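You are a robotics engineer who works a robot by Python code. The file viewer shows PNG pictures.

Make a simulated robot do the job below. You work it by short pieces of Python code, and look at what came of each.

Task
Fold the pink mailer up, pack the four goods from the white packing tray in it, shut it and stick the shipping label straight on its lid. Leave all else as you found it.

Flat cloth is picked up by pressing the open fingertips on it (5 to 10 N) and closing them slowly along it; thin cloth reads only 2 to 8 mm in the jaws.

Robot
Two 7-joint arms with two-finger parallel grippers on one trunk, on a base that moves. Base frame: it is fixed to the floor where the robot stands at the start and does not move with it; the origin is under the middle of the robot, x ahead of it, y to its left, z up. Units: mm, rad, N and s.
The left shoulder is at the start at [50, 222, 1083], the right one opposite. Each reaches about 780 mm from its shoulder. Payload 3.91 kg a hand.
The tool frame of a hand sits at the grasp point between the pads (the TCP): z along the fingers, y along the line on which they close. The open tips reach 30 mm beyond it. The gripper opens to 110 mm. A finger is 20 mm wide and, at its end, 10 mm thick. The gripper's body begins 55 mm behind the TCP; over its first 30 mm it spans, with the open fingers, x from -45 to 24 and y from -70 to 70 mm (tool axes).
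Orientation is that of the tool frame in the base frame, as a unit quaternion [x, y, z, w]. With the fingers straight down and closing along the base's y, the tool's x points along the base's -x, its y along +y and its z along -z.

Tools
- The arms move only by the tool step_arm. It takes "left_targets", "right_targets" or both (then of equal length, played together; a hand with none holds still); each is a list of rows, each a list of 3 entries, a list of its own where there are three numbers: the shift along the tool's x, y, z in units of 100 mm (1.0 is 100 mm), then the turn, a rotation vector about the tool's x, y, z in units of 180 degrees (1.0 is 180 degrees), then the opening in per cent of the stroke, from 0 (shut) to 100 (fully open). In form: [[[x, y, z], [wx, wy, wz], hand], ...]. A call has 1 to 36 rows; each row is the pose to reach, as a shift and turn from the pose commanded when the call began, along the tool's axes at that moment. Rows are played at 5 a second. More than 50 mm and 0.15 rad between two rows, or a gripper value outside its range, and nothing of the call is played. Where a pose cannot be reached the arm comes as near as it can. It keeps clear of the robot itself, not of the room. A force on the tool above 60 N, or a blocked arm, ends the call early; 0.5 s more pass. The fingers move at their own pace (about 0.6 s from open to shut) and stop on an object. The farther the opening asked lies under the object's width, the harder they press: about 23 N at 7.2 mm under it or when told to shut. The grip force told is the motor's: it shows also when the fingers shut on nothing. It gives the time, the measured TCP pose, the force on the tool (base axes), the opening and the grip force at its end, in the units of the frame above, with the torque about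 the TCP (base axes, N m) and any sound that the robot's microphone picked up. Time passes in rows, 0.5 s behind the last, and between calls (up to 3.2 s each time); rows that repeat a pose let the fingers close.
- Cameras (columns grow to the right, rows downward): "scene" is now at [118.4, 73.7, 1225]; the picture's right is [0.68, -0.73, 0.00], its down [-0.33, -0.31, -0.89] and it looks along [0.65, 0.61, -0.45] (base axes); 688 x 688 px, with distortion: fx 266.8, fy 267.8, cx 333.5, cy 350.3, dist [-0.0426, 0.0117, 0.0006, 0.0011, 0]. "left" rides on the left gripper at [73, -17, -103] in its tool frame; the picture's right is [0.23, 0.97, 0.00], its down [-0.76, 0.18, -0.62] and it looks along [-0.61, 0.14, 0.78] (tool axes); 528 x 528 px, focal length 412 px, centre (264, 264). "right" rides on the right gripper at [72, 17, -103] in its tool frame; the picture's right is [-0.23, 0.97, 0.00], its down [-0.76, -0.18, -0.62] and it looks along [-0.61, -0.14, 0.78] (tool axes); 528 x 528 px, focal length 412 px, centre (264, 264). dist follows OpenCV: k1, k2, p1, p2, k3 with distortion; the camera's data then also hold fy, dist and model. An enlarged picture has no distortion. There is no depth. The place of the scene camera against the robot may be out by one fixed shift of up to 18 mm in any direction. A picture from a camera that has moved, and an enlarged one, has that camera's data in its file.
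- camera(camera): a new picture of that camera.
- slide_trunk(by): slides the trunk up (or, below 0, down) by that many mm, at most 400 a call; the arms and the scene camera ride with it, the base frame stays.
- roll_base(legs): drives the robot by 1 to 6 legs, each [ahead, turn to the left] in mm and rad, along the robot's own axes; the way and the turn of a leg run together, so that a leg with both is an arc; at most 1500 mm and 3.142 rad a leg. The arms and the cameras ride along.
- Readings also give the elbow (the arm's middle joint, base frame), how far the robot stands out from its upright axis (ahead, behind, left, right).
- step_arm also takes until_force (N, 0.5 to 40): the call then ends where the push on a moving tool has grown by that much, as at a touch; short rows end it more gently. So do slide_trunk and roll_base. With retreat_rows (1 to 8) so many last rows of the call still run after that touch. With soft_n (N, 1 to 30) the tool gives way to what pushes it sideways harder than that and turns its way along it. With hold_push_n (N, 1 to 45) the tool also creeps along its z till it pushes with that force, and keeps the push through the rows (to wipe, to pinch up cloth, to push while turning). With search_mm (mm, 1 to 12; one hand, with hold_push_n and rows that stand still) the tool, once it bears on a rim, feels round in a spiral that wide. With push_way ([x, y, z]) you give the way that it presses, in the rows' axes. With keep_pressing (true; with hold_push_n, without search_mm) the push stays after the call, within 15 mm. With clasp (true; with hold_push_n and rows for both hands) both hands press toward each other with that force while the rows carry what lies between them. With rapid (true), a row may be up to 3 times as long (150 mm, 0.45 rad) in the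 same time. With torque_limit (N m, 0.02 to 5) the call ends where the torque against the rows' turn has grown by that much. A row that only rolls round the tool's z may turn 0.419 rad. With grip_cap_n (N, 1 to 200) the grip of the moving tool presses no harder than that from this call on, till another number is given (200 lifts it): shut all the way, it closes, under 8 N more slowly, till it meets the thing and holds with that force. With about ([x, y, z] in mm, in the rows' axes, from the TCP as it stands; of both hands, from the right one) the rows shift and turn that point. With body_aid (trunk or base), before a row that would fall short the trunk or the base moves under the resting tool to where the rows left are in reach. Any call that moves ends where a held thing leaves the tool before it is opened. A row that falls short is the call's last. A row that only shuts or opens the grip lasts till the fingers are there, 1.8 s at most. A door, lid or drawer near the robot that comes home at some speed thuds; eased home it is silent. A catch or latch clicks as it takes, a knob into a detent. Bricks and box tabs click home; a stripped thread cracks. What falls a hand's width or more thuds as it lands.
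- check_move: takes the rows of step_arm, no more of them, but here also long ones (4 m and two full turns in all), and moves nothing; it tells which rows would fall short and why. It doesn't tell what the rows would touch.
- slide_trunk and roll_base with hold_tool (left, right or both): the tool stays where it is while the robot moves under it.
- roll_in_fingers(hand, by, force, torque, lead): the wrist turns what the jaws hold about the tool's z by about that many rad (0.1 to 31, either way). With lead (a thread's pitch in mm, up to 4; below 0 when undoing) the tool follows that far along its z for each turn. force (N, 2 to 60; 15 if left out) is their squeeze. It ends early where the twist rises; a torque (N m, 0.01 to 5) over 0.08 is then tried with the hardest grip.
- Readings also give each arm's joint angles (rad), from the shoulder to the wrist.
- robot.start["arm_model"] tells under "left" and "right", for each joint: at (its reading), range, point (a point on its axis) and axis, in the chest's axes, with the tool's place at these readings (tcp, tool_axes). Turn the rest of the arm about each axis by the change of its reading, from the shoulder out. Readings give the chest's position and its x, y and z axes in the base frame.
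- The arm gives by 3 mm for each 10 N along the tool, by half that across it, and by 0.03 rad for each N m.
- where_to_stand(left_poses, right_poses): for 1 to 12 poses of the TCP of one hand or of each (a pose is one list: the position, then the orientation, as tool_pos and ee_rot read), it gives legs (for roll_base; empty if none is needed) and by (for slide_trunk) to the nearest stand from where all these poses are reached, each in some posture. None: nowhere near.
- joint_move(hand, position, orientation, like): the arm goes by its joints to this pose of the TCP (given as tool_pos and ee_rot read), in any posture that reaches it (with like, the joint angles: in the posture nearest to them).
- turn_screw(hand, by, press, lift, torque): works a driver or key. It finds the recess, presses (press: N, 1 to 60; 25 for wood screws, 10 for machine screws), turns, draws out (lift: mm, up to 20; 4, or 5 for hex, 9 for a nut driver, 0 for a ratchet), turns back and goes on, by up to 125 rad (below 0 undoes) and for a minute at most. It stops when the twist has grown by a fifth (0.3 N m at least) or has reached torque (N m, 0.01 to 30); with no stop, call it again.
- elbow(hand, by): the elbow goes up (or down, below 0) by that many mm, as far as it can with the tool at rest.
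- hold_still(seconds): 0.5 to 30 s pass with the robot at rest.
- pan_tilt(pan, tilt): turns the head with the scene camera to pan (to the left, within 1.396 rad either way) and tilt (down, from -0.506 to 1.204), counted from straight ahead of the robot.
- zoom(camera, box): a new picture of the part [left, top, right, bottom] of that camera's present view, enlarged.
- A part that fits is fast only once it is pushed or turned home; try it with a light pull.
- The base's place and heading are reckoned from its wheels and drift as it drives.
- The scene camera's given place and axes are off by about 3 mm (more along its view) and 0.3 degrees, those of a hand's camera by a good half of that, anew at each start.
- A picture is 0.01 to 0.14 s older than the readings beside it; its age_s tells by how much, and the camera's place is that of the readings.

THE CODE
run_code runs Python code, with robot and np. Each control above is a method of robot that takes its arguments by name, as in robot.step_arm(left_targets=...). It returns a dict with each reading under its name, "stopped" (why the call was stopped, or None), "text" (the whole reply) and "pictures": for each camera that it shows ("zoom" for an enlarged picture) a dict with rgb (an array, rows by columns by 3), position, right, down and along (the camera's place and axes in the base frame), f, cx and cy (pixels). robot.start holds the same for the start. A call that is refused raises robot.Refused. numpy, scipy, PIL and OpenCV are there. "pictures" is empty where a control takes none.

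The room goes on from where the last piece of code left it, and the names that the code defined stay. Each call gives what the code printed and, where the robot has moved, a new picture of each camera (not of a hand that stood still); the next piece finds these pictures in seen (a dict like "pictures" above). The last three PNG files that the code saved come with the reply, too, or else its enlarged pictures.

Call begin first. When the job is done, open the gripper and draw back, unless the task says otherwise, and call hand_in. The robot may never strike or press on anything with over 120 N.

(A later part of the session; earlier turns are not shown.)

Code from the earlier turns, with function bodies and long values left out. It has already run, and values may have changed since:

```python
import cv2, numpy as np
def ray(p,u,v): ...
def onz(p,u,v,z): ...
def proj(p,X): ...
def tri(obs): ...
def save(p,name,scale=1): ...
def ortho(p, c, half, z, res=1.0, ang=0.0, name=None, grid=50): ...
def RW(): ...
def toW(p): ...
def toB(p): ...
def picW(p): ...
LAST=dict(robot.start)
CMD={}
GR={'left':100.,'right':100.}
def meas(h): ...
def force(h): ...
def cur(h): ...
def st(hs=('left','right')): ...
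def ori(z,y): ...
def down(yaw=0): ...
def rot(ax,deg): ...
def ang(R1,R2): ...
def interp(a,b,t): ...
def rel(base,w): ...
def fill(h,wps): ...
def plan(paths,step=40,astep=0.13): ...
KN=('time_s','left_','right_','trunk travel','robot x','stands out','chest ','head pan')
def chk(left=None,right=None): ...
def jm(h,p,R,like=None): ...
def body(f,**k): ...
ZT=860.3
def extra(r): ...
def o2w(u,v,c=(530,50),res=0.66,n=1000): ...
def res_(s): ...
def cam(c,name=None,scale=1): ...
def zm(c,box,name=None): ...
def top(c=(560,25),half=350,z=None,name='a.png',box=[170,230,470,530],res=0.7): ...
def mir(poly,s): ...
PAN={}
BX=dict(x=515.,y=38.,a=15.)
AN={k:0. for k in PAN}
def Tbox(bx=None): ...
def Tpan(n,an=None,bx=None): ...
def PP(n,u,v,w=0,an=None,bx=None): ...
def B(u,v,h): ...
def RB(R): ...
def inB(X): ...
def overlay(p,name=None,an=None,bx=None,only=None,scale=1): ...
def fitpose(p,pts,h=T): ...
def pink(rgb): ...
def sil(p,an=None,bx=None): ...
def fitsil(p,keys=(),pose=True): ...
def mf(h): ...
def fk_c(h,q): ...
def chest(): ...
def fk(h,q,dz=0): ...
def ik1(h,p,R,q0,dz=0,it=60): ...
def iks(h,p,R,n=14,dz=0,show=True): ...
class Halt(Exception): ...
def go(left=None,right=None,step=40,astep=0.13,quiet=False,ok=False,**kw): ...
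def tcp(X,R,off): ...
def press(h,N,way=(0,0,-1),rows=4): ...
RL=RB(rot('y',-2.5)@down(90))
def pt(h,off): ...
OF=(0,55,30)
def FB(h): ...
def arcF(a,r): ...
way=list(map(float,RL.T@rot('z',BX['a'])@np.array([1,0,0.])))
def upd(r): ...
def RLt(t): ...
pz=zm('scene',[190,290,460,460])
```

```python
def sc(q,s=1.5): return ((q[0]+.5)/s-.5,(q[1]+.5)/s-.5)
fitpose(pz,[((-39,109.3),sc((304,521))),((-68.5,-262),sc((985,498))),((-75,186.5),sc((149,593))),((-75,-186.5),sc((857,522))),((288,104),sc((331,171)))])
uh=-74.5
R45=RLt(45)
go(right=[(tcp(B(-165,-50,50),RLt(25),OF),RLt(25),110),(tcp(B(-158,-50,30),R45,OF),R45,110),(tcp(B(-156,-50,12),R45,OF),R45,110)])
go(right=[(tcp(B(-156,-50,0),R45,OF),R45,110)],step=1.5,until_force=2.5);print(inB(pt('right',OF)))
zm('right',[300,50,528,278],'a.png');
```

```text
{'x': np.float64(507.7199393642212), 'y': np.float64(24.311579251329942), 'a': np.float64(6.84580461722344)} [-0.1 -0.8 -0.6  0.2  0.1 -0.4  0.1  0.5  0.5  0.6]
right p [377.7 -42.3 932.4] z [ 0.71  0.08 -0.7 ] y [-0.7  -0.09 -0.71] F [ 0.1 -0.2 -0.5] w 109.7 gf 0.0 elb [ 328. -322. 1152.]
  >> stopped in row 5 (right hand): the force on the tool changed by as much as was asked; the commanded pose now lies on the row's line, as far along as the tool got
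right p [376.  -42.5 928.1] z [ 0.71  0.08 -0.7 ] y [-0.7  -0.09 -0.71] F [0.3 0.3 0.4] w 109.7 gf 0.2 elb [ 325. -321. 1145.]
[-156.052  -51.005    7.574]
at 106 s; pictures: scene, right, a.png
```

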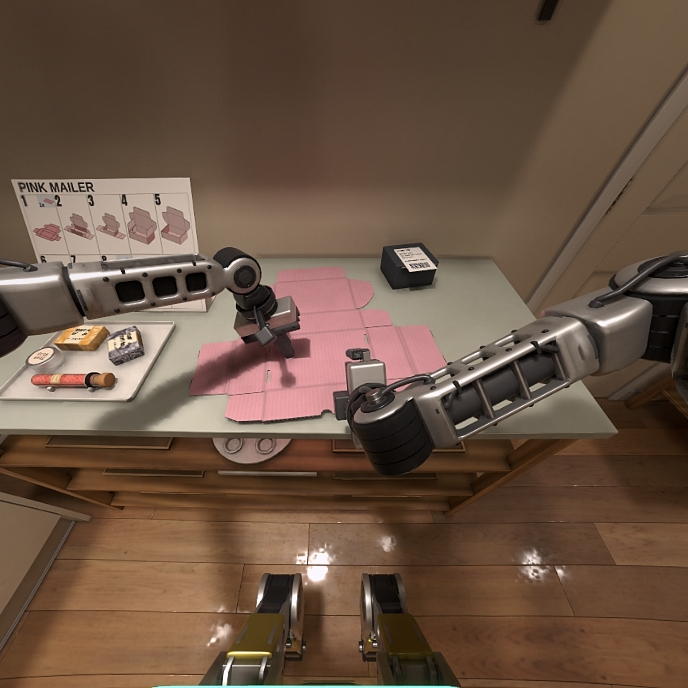

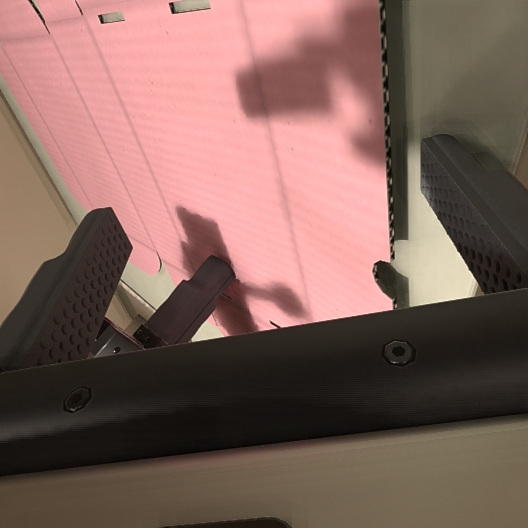

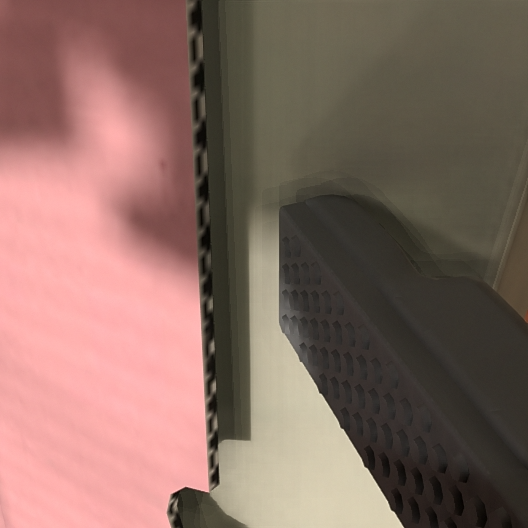

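```python
go(right=[(tcp(B(-156,-50,7.5),R45,OF),R45,110),(tcp(B(-130,-50,7.5),R45,OF),R45,110)],step=1.5,until_force=4);print(inB(pt('right',OF)))
zm('right',[300,50,528,278],'a.png');
```

```text
>> stopped in row 16 (right hand): the force on the tool changed by as much as was asked; the commanded pose now lies on the row's line, as far along as the tool got
right p [395.2 -38.8 927.6] z [ 0.7   0.09 -0.71] y [-0.7  -0.08 -0.71] F [-1.2 -0.4 -0.7] w 109.6 gf 0.2 elb [ 328. -324. 1150.]
[-136.982  -48.769    7.202]
at 110 s; pictures: scene, right, a.png
```

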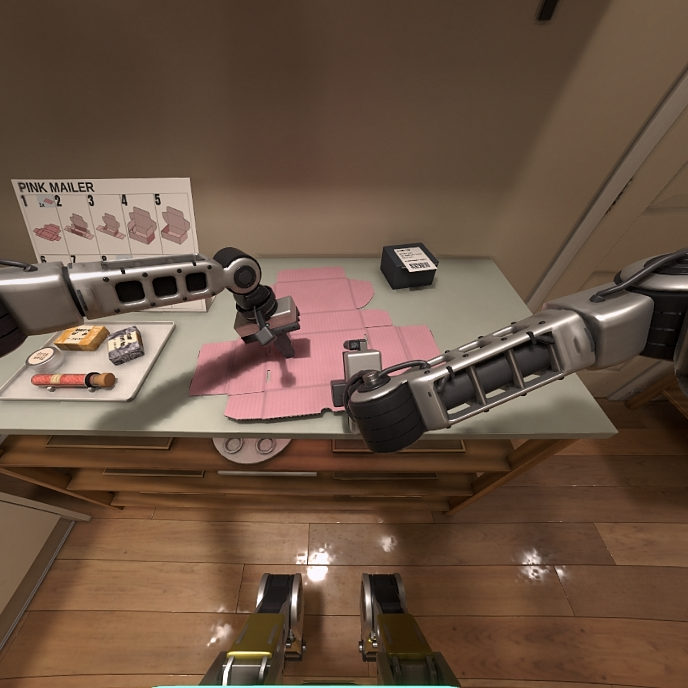

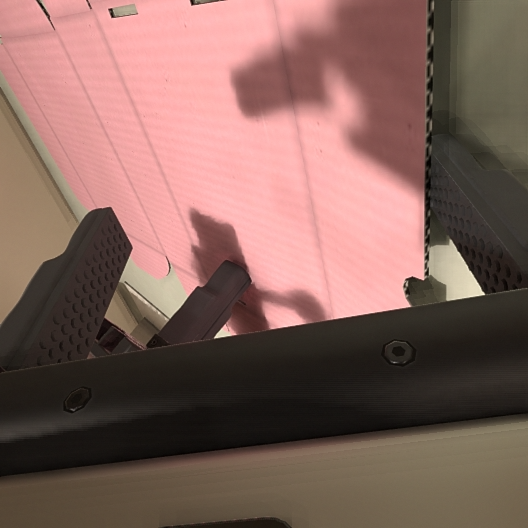

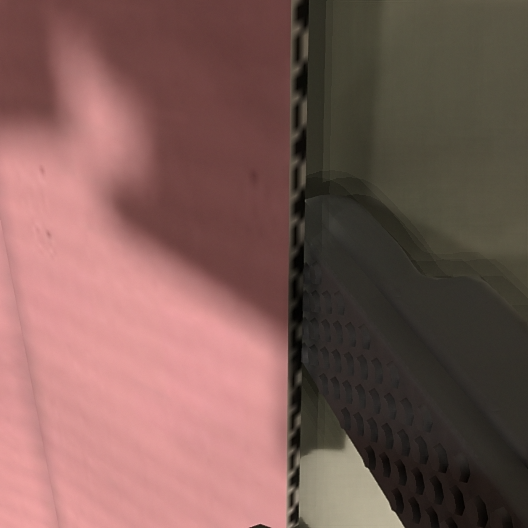

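```python
def arcF(a,r,v=-50): a=np.radians(a);return B(uh-r*np.cos(a),v,r*np.sin(a))
for a,r in ((15,61),(25,60),(35,58),(50,56),(70,55),(90,55)):
    go(right=[(tcp(arcF(a,r),R45,OF),R45,110)]*3,step=3,quiet=True);print(a,inB(pt('right',OF)),FB('right'))
zm('scene',[190,290,460,460],'a.png');
```

```text
15 [-133.773  -50.489   15.532] [-3.   0.9 -1.4]
25 [-130.802  -51.877   24.386] [-2.6  0.7 -2.6]
35 [-124.118  -50.887   32.458] [-4.7 -0.8 -1.8]
50 [-113.622  -50.94    41.639] [-5.1 -0.6 -1.9]
70 [-95.045 -51.1    52.208] [-4.3 -0.4 -1.7]
90 [-76.318 -51.429  54.808] [-4.6 -0.4 -0.1]
at 120 s; pictures: scene, right, a.png
```

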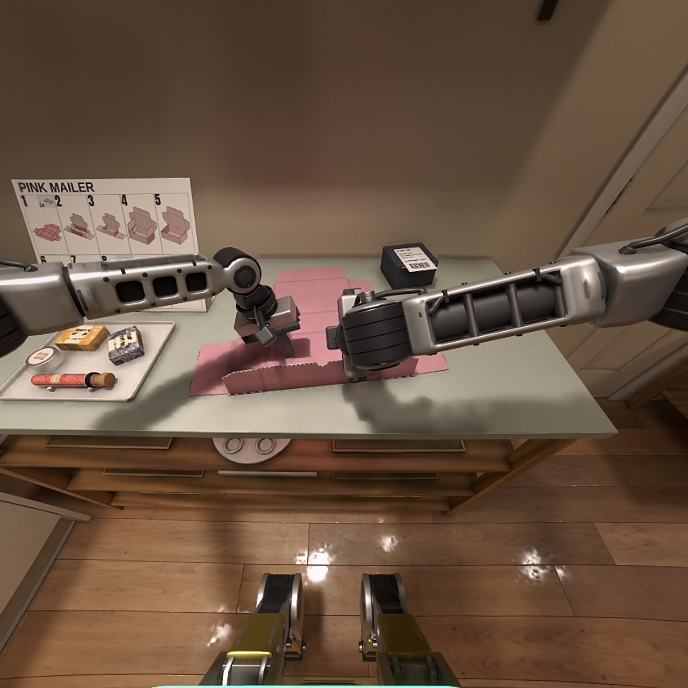

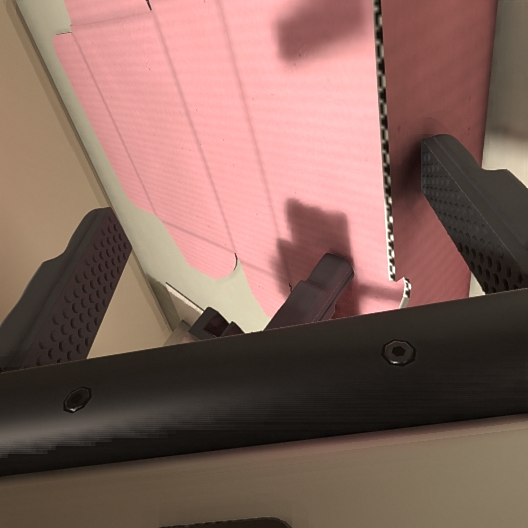

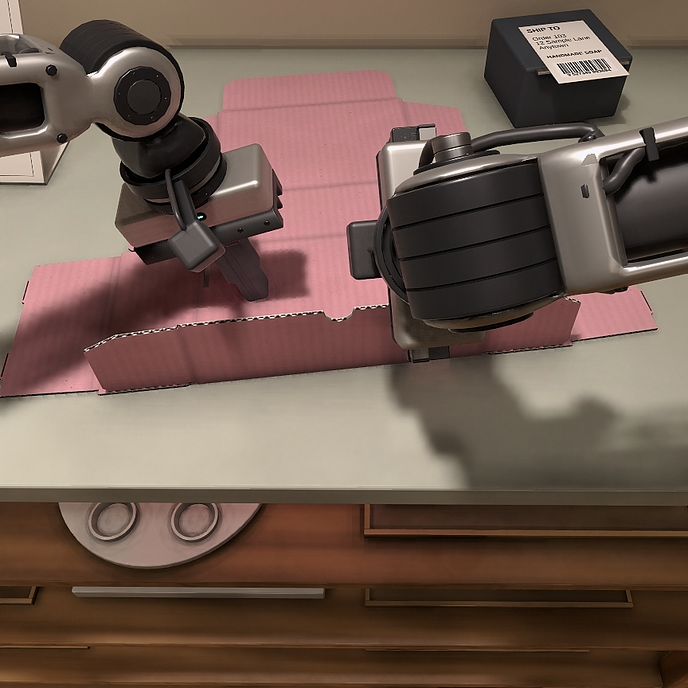

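```python
for a,r in ((107,55),(100,55),(93,55),(86,55),(79,55),(70,55)):
    go(right=[(tcp(arcF(a,r),R45,OF),R45,110)]*3,step=3,quiet=True);print(a,inB(pt('right',OF)),FB('right'))
pz=zm('scene',[190,290,460,460]);pr=cam('right')
AN['F']=90
overlay(pz,'a.png',scale=1.5);overlay(pr,'b.png',scale=1.5);
```

```text
107 [-60.483 -50.547  53.472] [-4.4 -0.7 -0.7]
100 [-66.126 -51.015  54.385] [-2.5  0.4 -0.5]
93 [-72.769 -49.997  54.844] [-1.9  0.4  0.8]
86 [-78.138 -51.153  54.869] [-0.9 -0.2  0.5]
79 [-83.8   -51.179  54.713] [-1.2 -0.1 -0.4]
70 [-92.719 -50.724  52.499] [-0.3 -0.1 -0.2]
at 127 s; pictures: scene, right, a.png, b.png
```

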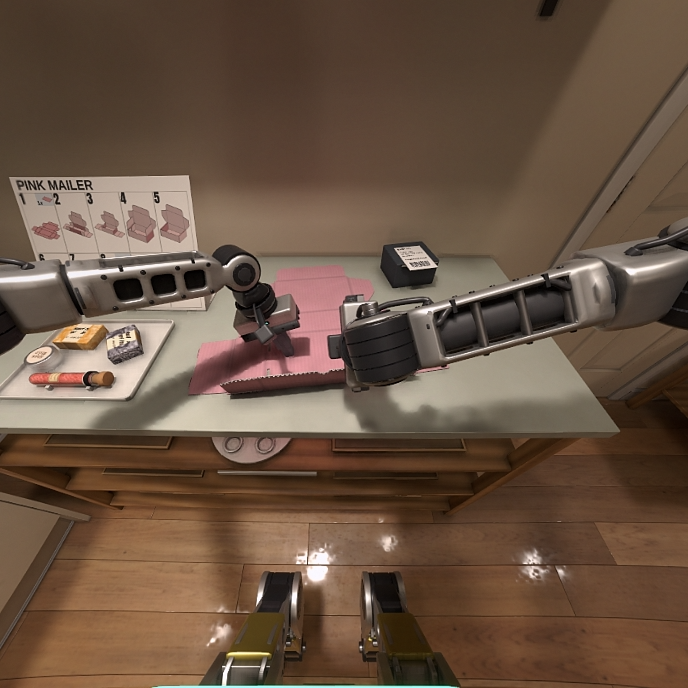

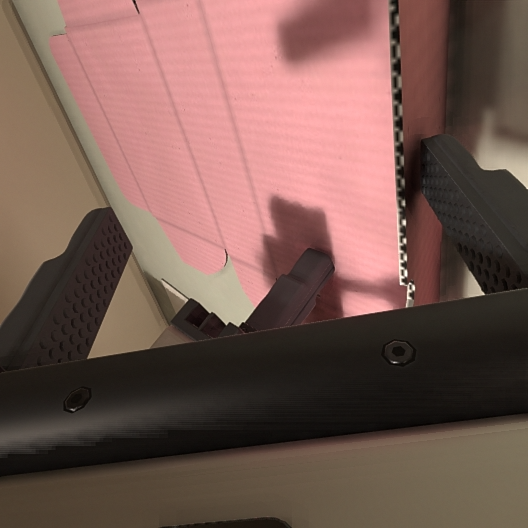

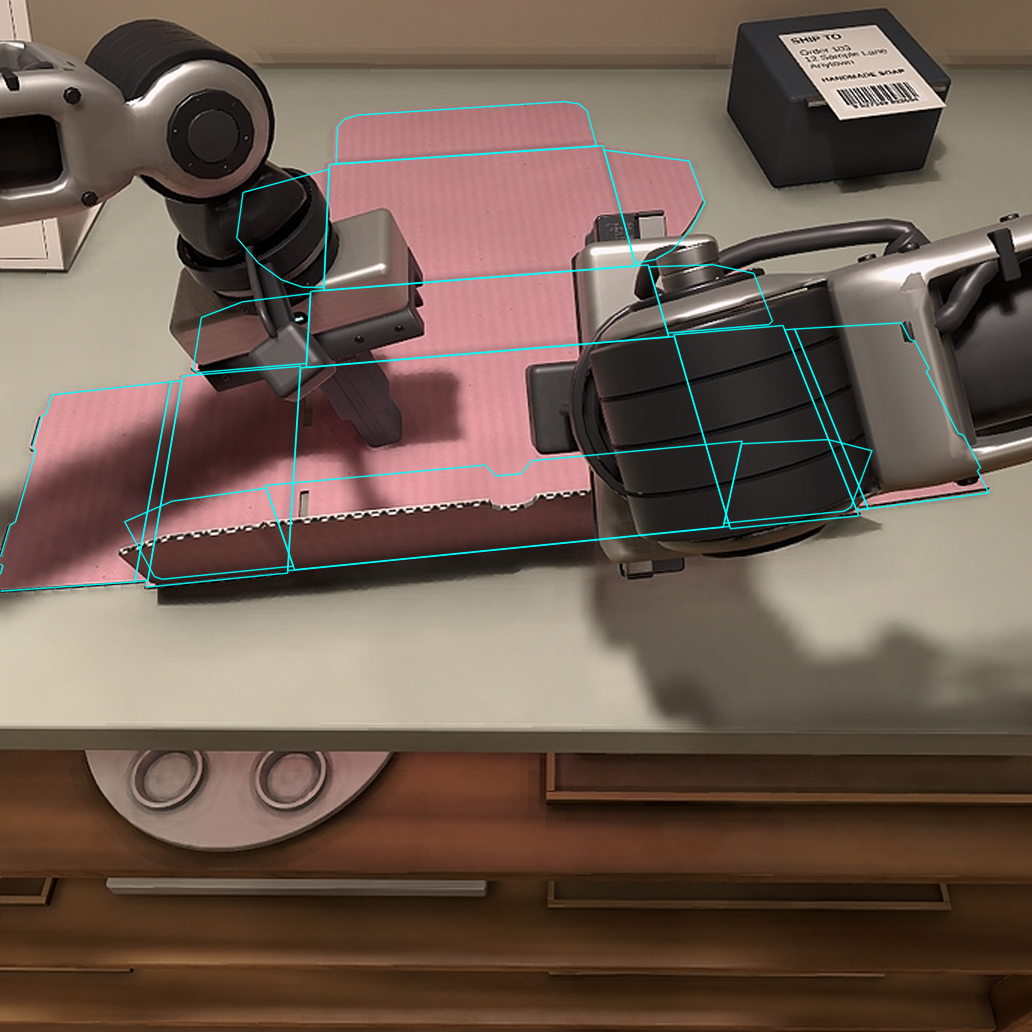

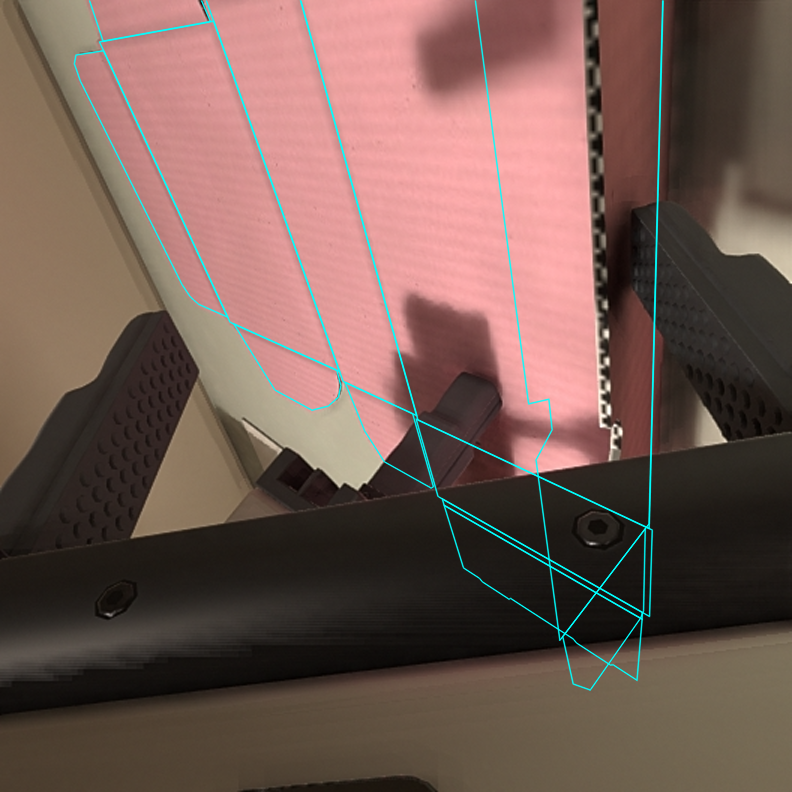

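```python
go(right=[(tcp(arcF(a,55),R45,OF),R45,110) for a in (85,100,110,120,128,128,128,128)],step=6);print(inB(pt('right',OF)),FB('right'))
pr0=cam('right')
go(right=[(tcp(arcF(a,55),R45,OF),R45,110) for a in (115,100,85,70,70)],step=6)
pz=zm('scene',[190,290,460,460]);pr=cam('right')
AN['F']=127;overlay(pr0,'c.png',scale=1.5)
AN['F']=90
overlay(pz,'a.png',scale=1.5);overlay(pr,'b.png',scale=1.5);
```

```text
right p [488.6 -28.7 965.6] z [ 0.69  0.08 -0.72] y [-0.71 -0.09 -0.7 ] F [-5.  -0.8  1.3] w 110.0 gf 0.9 elb [ 332. -323. 1181.]
[-43.738 -50.452  45.416] [-4.8 -0.1  1.1]
right p [437.9 -35.7 971.7] z [ 0.7   0.08 -0.71] y [-0.7  -0.08 -0.71] F [-0.6  0.2  0.1] w 109.4 gf 0.0 elb [ 330. -327. 1179.]
at 133 s; pictures: scene, c.png, a.png, b.png
```

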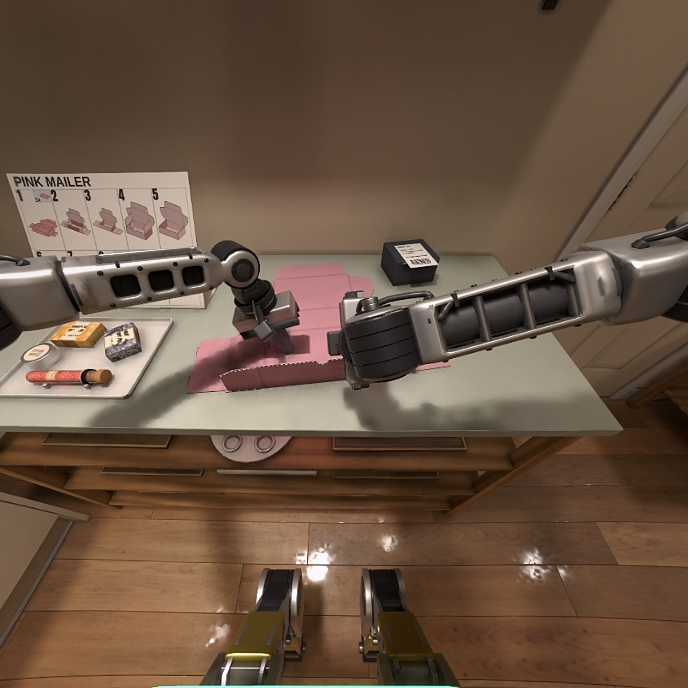

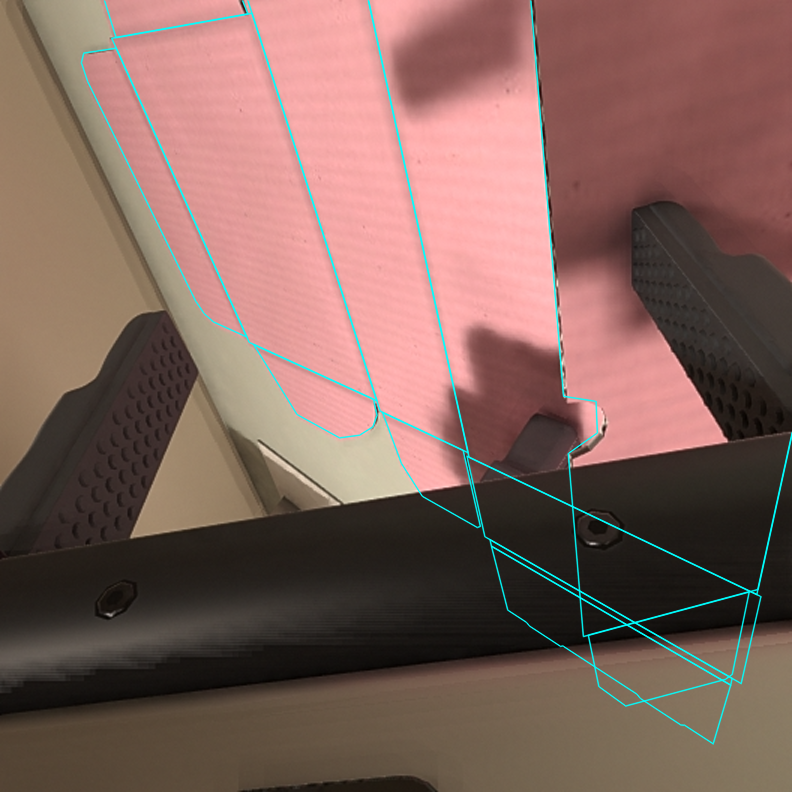

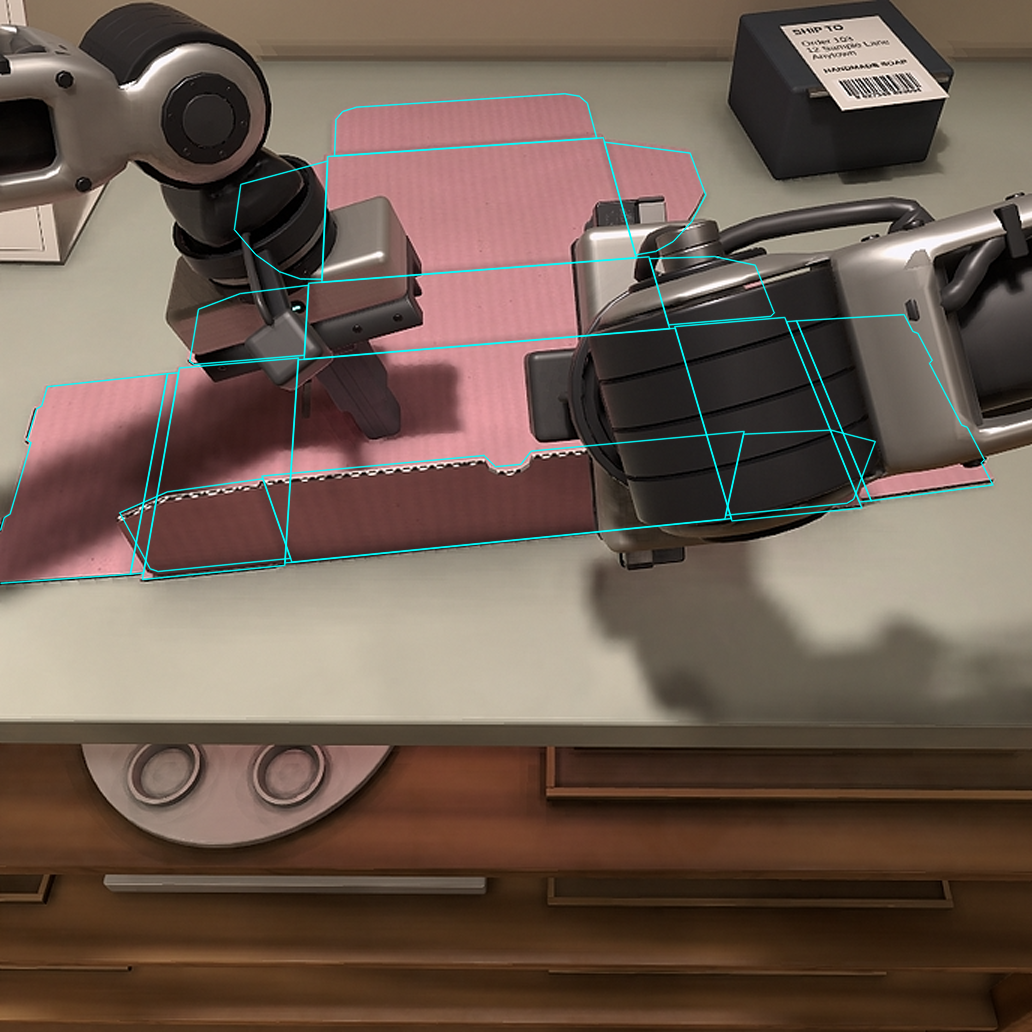

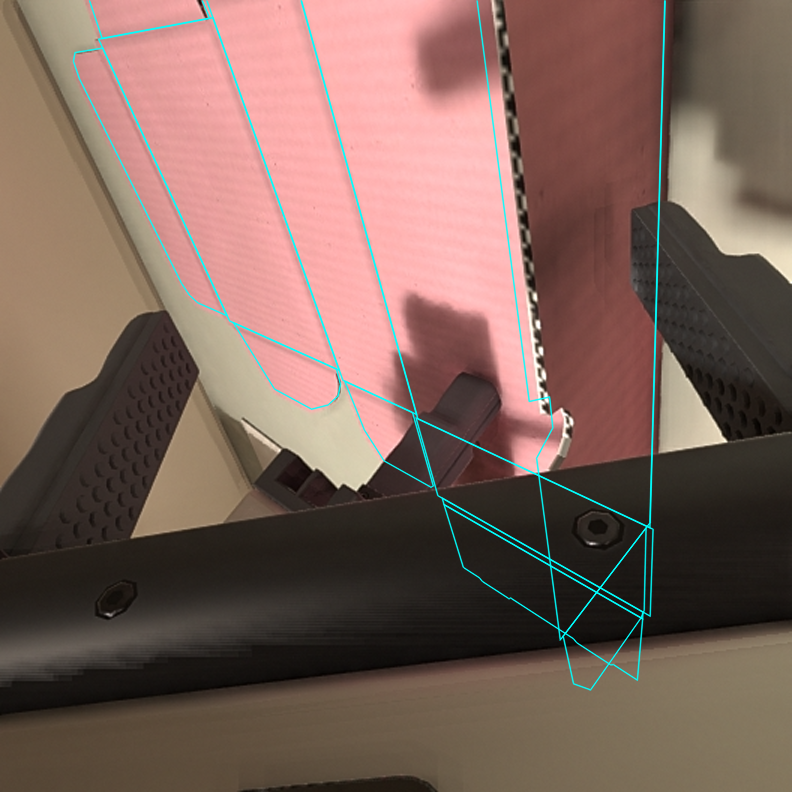

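```python
go(right=[(tcp(arcF(a,55),R45,OF),R45,110) for a in (85,100,110,120,128,132.5,132.5,132.5)],step=6);print(inB(pt('right',OF)),FB('right'))
go(right=[(tcp(arcF(a,r),R45,OF),R45,110) for a,r in ((115,55),(100,55),(80,58),(70,90))],step=8)
go(right=[([400,-150,1050],down(45),110),([430,-280,1060],down(0),110)])
CMD.pop('left',None)
go(left=[(meas('left')[0]+[0,0,110],None,0),([430,330,1060],down(0),0)])
body('roll_base',legs=[[70,0]]);print(LAST['robot x, y, heading'],chest()[0],LAST['stands out'])
body('pan_tilt',pan=0.0,tilt=0.9)
pz=zm('scene',[170,210,490,530]);AN['F']=90;fitsil(pz);overlay(pz,'a.png',scale=1.5);
```

```text
right p [492.9 -27.  961.4] z [ 0.69  0.08 -0.72] y [-0.71 -0.09 -0.7 ] F [-4.5 -0.4  2.4] w 109.9 gf 1.0 elb [ 334. -319. 1178.]
[-39.256 -49.4    41.224] [-4.4 -0.6  2.6]
right p [ 425.8  -37.9 1004.8] z [ 0.7   0.08 -0.71] y [-0.7  -0.08 -0.71] F [ 0.4 -0.2  0.2] w 109.4 gf 0.0 elb [ 325. -332. 1196.]
right p [ 431.1 -281.2 1060.6] z [-0. -0. -1.] y [ 0.01  1.   -0.  ] F [-0.1 -0.9 -0.3] w 109.4 gf 0.2 elb [ 219. -464. 1204.]
!! off target left [  0.    0.1 -15.8] 0.016
left p [ 430.   330.1 1044.2] z [-0.01  0.01 -1.  ] y [0.01 1.   0.01] F [-0.1  0.4  0.2] w 0.2 gf 16.0 elb [ 192.  487. 1213.]
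Traceback (most recent call last):
  File "code36", line 6, in <module>
    go(left=[(meas('left')[0]+[0,0,110],None,0),([430,330,1060],down(0),0)])
    ~~^^^^^^^^^^^^^^^^^^^^^^^^^^^^^^^^^^^^^^^^^^^^^^^^^^^^^^^^^^^^^^^^^^^^^^
  File "code21", line 19, in go
    if bad and not ok: st(hs);raise Halt(str(r['stopped']))
                              ^^^^^^^^^^^^^^^^^^^^^^^^^^^^^
Halt: None
at 145 s; pictures: scene, right, left
```

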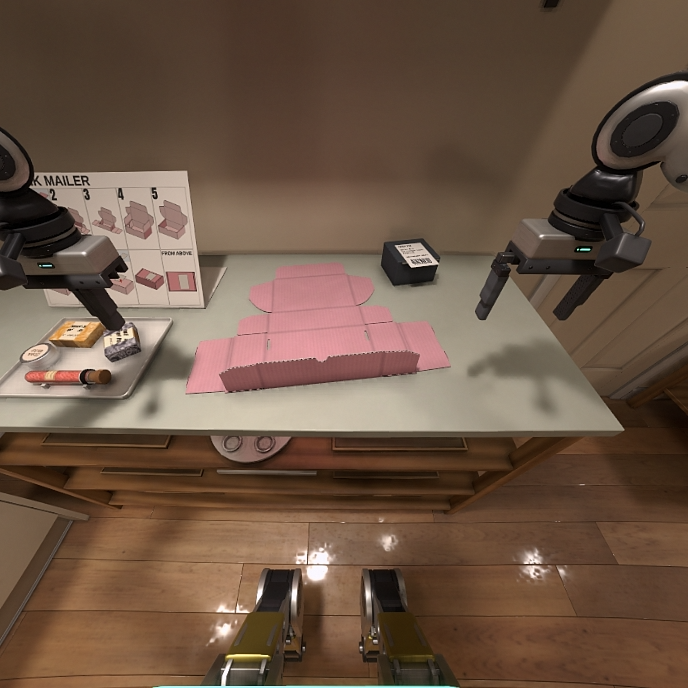

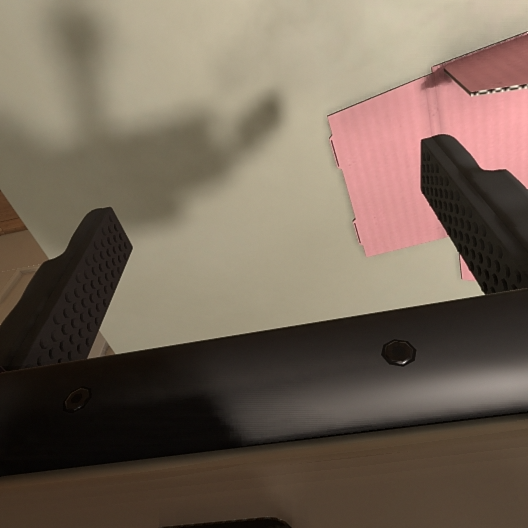

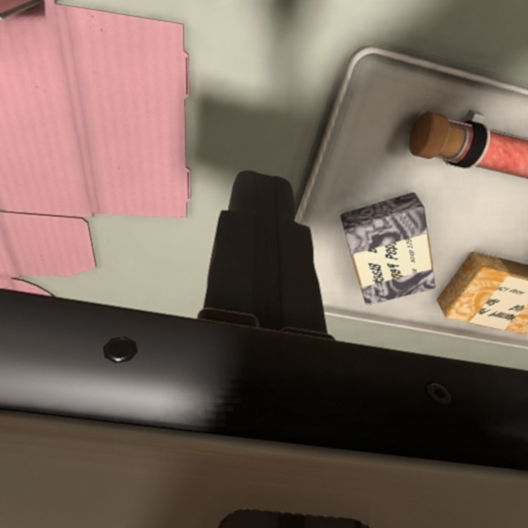

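```python
def unpress(h,dz=35):
    CMD.pop(h,None);p,R=meas(h)
    r=upd(robot.step_arm(**{h+'_targets':[rel((p,R),(p+[0,0,dz*k/2],R,GR[h])) for k in (1,2)]}));CMD.pop(h,None)
body('roll_base',legs=[[70,0]]);print(LAST['robot x, y, heading'],chest()[0],LAST['stands out'])
body('pan_tilt',pan=0.0,tilt=0.9)
pz=zm('scene',[160,210,490,540]);AN['F']=90;fitsil(pz);overlay(pz,'a.png',scale=1.5);st()
```

```text
>> stops so far: 1 | stopped in leg 1: the robot was blocked (the scanner: something stands in the base's way); the commanded pose is now the measured one stopped in leg 1: the robot was blocked (the scanner: something stands in the base's way); the commanded pose is now the measured one
[-71.8, 380.1, 0.452] [  57.713    2.825 1190.9  ] [480.0, 293.0, 547.0, 535.0]
  >> stops so far: 1 None
{'x': np.float64(508.1), 'y': np.float64(24.9), 'a': np.float64(7.1)} {} 5724
left p [ 485.   330.4 1043.5] z [-0.01  0.01 -1.  ] y [0.01 1.   0.01] F [-0.9  1.  -0.5] w 0.2 gf 15.6 elb [ 248.  483. 1212.]
right p [ 487.7 -280.7 1059.4] z [-0.01 -0.   -1.  ] y [ 0.01  1.   -0.  ] F [ 0.  -1.3  0.4] w 109.4 gf 0.0 elb [ 271. -466. 1205.]
at 150 s; pictures: scene, right, left, a.png
```

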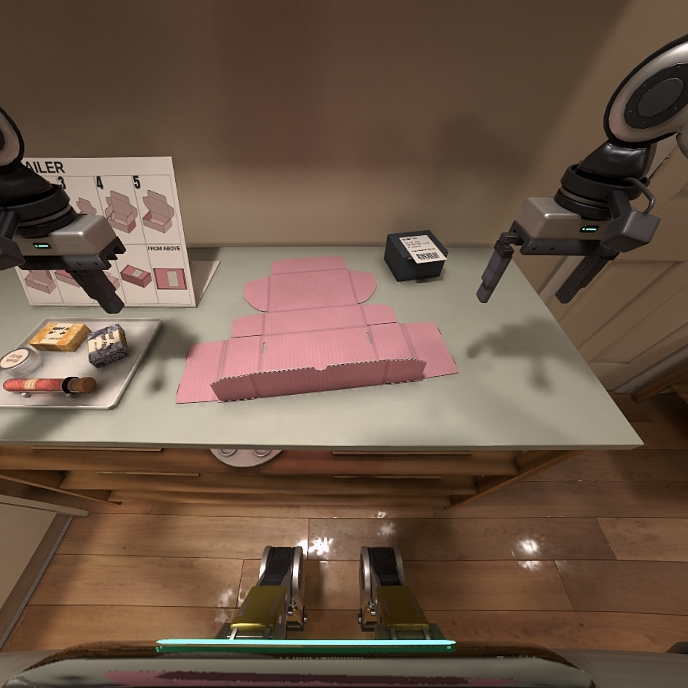

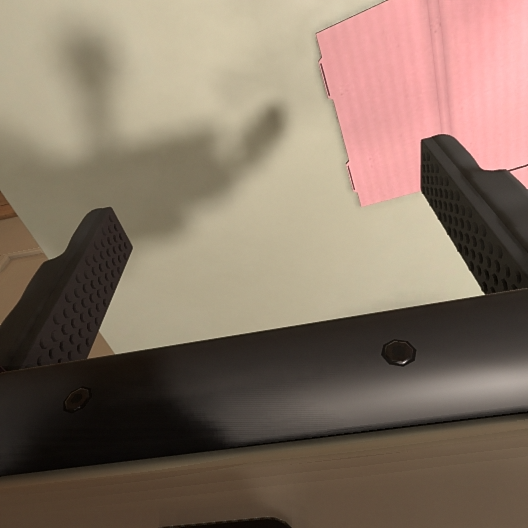

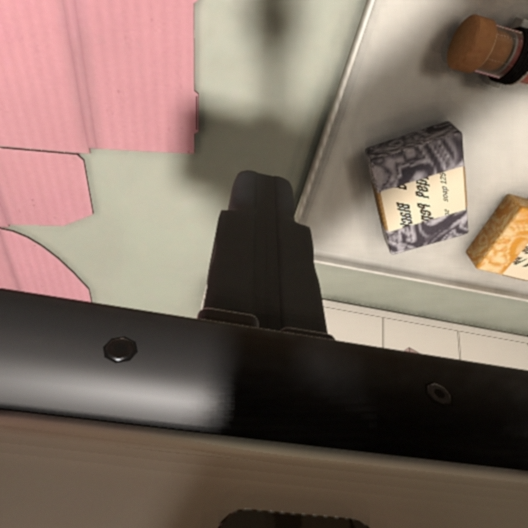

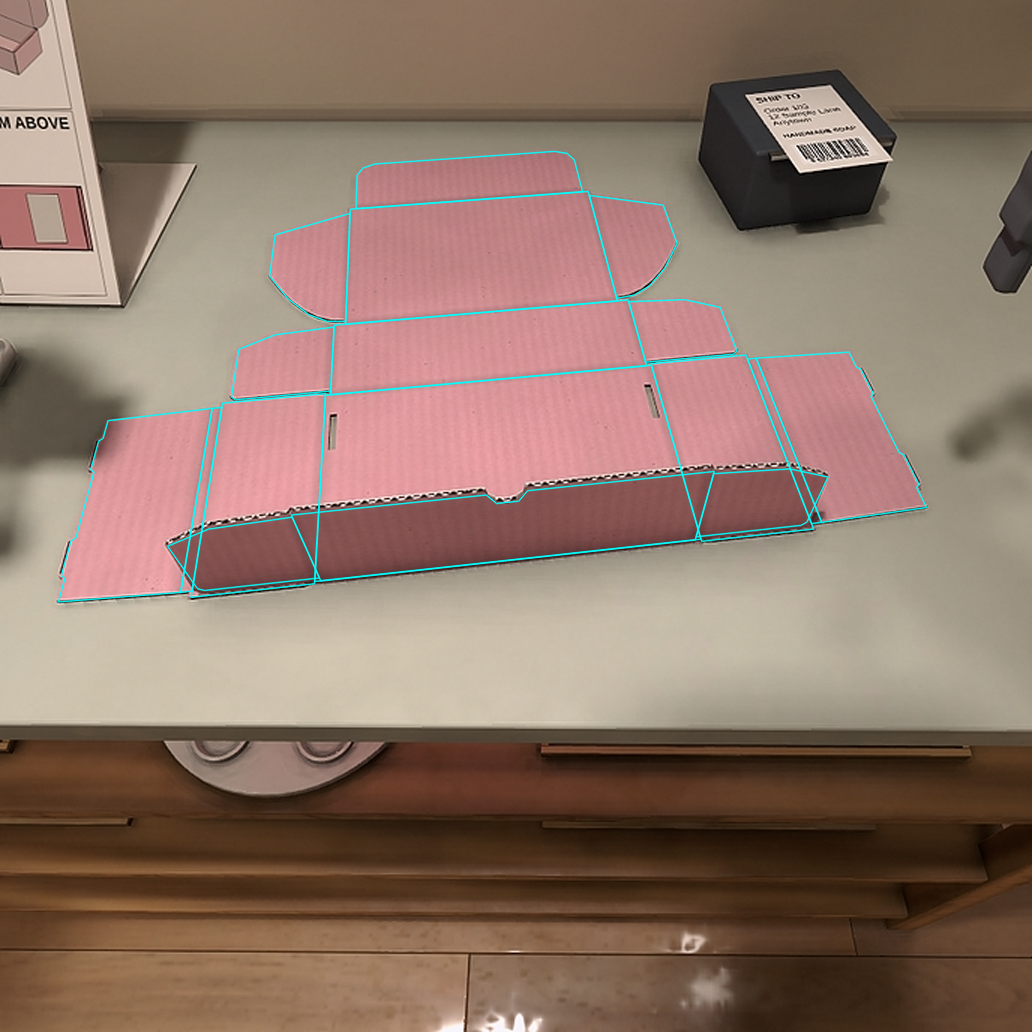

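```python
from matplotlib.path import Path as MPath
```

```text
Traceback (most recent call last):
  File "code38", line 2, in <module>
    from matplotlib.path import Path as MPath
ModuleNotFoundError: No module named 'matplotlib'
at 150 s; pictures: none, as the robot has not moved
```

```python
def samp(poly,d=5):
    P=np.array(poly,np.float32);pts=[]
    for a,b in zip(P,np.roll(P,-1,0)):
        n=max(1,int(np.linalg.norm(b-a)/3));pts+=[a+(b-a)*k/n for k in range(n)]
    for u in np.arange(P[:,0].min(),P[:,0].max(),d):
        for v in np.arange(P[:,1].min(),P[:,1].max(),d):
            if cv2.pointPolygonTest(P,(float(u),float(v)),False)>0: pts.append((u,v))
    pts=np.array(pts,float);return np.c_[pts,np.zeros(len(pts)),np.ones(len(pts))]
SP={n:samp(PAN[n][3]) for n in PAN}
def parts(h,w):
    s=17 if h=='right' else -17;o=w/2
    return {'tip+':((-10,o,5),(10,o+10,30)),'tip-':((-10,-o-10,5),(10,-o,30)),'fin+':((-11,o,-55),(11,o+15,5)),'fin-':((-11,-o-15,-55),(11,-o,5)),
     'body':((-45,-70,-85),(24,70,-55)),'body2':((-48,-65,-118),(30,65,-85)),'wrist':((-42,-42,-235),(42,42,-118)),'cam':((55,s-24,-145),(110,s+24,-88)),'brk':((20,s-12,-160),(80,s+12,-115))}
def boxd(Q,lo,hi):
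    lo=np.array(lo);hi=np.array(hi);q=np.abs(Q-(lo+hi)/2)-(hi-lo)/2
    return np.linalg.norm(np.maximum(q,0),axis=1)+np.minimum(q.max(1),0)
def hpts(h,p,R,w):
    out={}
    for k,(lo,hi) in parts(h,w).items():
        g=np.stack(np.meshgrid(*[np.linspace(a,b,max(2,int((b-a)/12)+1)) for a,b in zip(lo,hi)]),-1).reshape(-1,3);out[k]=g@R.T+p
    return out
OBS={'disp':((745,-300,ZT),(870,-140,ZT+75)),'label':((720,-300,ZT+55),(760,-200,ZT+75)),'card':((650,315,ZT),(850,650,ZT+240)),'tray':((385,380,ZT),(620,720,ZT+45)),'wall':((915,-600,ZT),(1000,1000,ZT+900))}
def clear(h,p,R,w,an=None,bx=None,thr=12,other=None):
    p=np.array(p,float);res=[];PT=parts(h,w)
    for n in PAN:
        Q=((SP[n]@Tpan(n,an,bx).T)[:,:3]-p)@R
        for k,(lo,hi) in PT.items():
            d=boxd(Q,lo,hi).min()-1.3
            if d<thr: res.append((round(float(d),1),k,n))
    HP=hpts(h,p,R,w)
    for k,X in HP.items():
        d=X[:,2].min()-ZT
        if d<thr: res.append((round(float(d),1),k,'table'))
        for o,(lo,hi) in OBS.items():
            d=boxd(X,lo,hi).min()
            if d<thr+8: res.append((round(float(d),1),k,o))
        if other is not None:
            h2='left' if h=='right' else 'right';Q=(X-other[0])@other[1]
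            for k2,(lo,hi) in parts(h2,other[2]).items():
                d=boxd(Q,lo,hi).min()
                if d<thr+8: res.append((round(float(d),1),k,'other.'+k2))
    return sorted(res)
def reach(h,poses,q=None):
    q=LAST[h+'_joint angles'] if q is None else q
    for p,R in poses:
        q,err,mg,el=ik1(h,np.array(p,float),R,q,it=40);print('   ',h,np.round(p),'err %.1f mg %.2f'%(err,mg),q.round(2),el.round(0))
    return q
bsave=dict(BX);BX.update(x=445,y=50,a=0)
RG=rot('x',-20)@down(-90)
def invfold(a):
    Rr=rot('y',a);return B(*(np.array([73.5,0,1.5])+Rr@np.array([-147,32,58.]))),RB(Rr@RG)
RHB=RB(rot('x',25)@down(90));pHB=tcp(B(126,-70,3),RHB,(0,0,30))
print(RG[:,2],RHB[:,2])
reach('left',[invfold(a) for a in (0,25,50)]);reach('right',[(pHB,RHB)])
print(clear('right',pHB,RHB,0,other=(*invfold(50),3)))
BX.update(bsave)
```

```text
[ 0.    -0.342 -0.94 ] [ 0.     0.423 -0.906]
    left [372.  82. 920.] err 0.0 mg 0.27 [ 1.21  0.82 -1.54  2.24  1.28 -1.19 -0.15] [ 312.  429. 1114.]
    left [410.  82. 976.] err 0.0 mg 0.55 [ 1.32  0.69 -1.44  1.83  1.92 -1.46 -0.39] [ 344.  399. 1134.]
    left [ 468.   82. 1012.] err 0.0 mg 0.16 [ 1.37  0.43 -1.45  1.19  2.27 -1.85 -0.53] [ 382.  330. 1138.]
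    right [571. -33. 890.] err 0.0 mg 0.80 [ 1.17  0.4  -1.36  1.29  1.51 -1.19 -0.78] [ 369. -318. 1086.]
[(-2.4, 'tip+', 'B'), (-2.4, 'tip-', 'B'), (-1.2, 'tip+', 'table'), (-1.2, 'tip-', 'table'), (6.7, 'tip-', 'lid')]
at 150 s; pictures: none, as the robot has not moved
```

```python
p,R=invfold(0)
go(left=[(p-R[:,2]*110,R,40)],right=[([450,-280,1060],down(60),0)])
go(left=[(p,R,40)],step=15)
pl=cam('left');overlay(pl,'a.png',scale=1.5);
```

```text
>> stops so far: 1
left p [ 426.2   84.4 1023.8] z [ 0.04 -0.34 -0.94] y [ 0.99  0.12 -0.  ] F [ 0.6  0.4 -0.3] w 39.8 gf 0.1 elb [ 331.  420. 1188.]
right p [ 448.3 -281.2 1060.6] z [ 0.  0. -1.] y [-0.87  0.5  -0.  ] F [-0.7  0.1  0.5] w 0.2 gf 17.9 elb [ 246. -481. 1201.]
  >> stops so far: 1
left p [433.5  46.3 919.8] z [ 0.04 -0.34 -0.94] y [ 0.99  0.12 -0.  ] F [-0.6  0.5 -1.1] w 39.8 gf 0.0 elb [ 348.  389. 1138.]
at 156 s; pictures: scene, right, left, a.png
```

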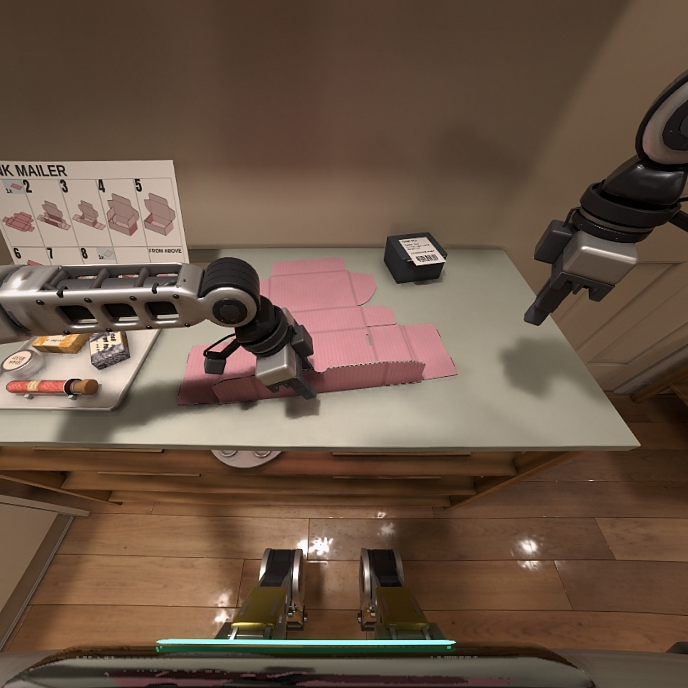

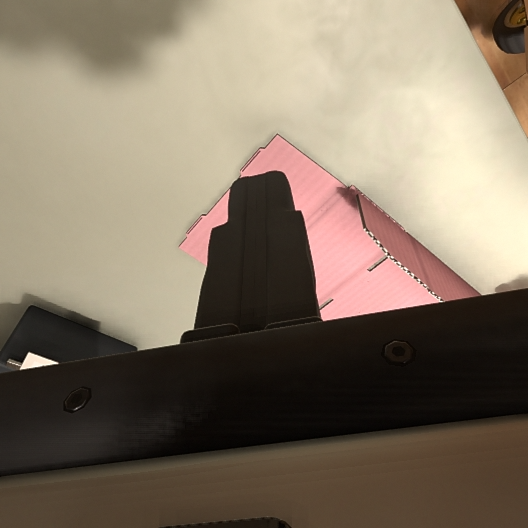

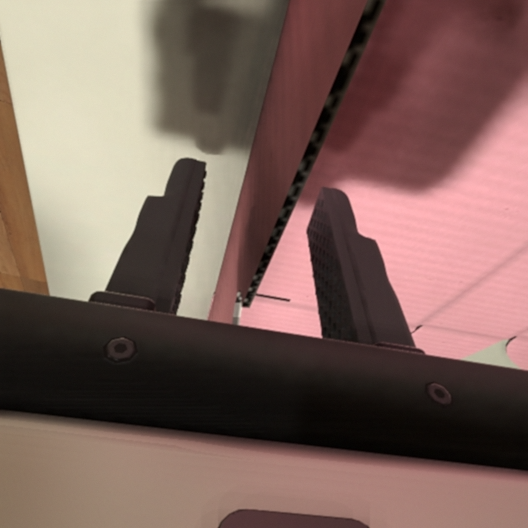

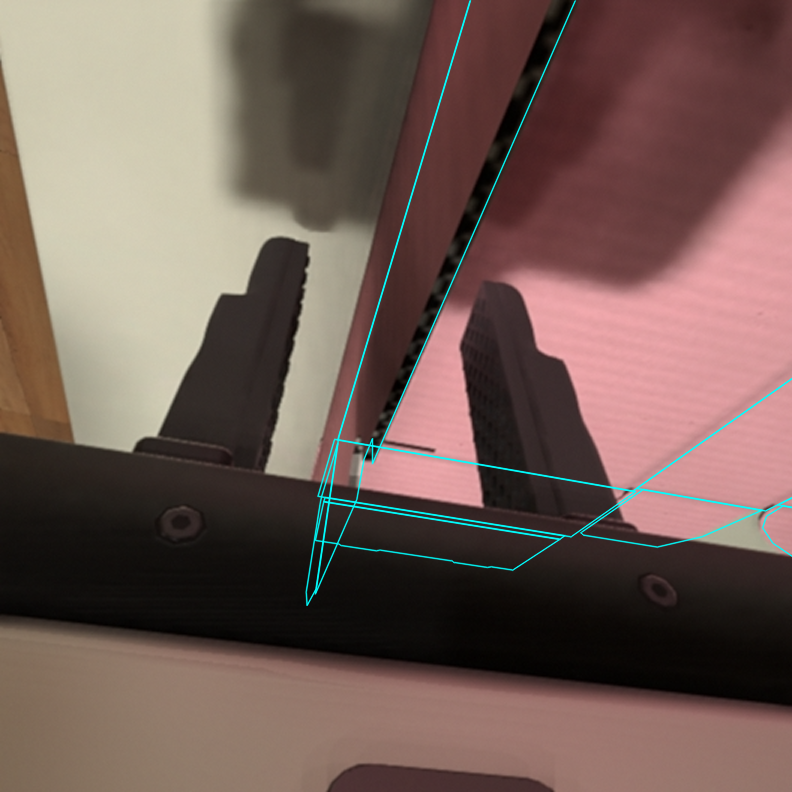

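```python
def extra(r): return ' | '.join(l for l in r['text'].split('\n') if l.strip() and not l.startswith(KN) and 'joints allow' not in l and not l.startswith('stops so far'))
def invfold(a):
    Rr=rot('y',a);return B(*(np.array([73.5,0,2.5])+Rr@np.array([-149,32,57.]))),RB(Rr@RG)
p,R=invfold(0)
go(left=[(p,R,40),(p,R,0),(p,R,0)]);print(LAST['left_gripper_force'])
b0=dict(BX);tg=dict(x=445,y=50,a=0);wp=[]
for t in np.linspace(0,1,9)[1:]:
    for k in BX: BX[k]=b0[k]+(tg[k]-b0[k])*t
    p,R=invfold(0);wp.append((p+[0,0,1.5 if t<1 else 0],R,0))
go(left=wp,step=6)
pz=zm('scene',[140,230,480,570]);overlay(pz,'a.png',scale=1.5);
```

```text
left p [429.6  47.9 920.5] z [ 0.04 -0.34 -0.94] y [ 0.99  0.12 -0.01] F [-0.   0.2  0.4] w 3.0 gf 22.8 elb [ 348.  390. 1137.]
22.8
left p [370.5  82.4 920.3] z [ 0.   -0.34 -0.94] y [1. 0. 0.] F [ 0.8 -0.3  0. ] w 3.0 gf 23.2 elb [ 322.  429. 1147.]
at 160 s; pictures: scene, left, a.png
```

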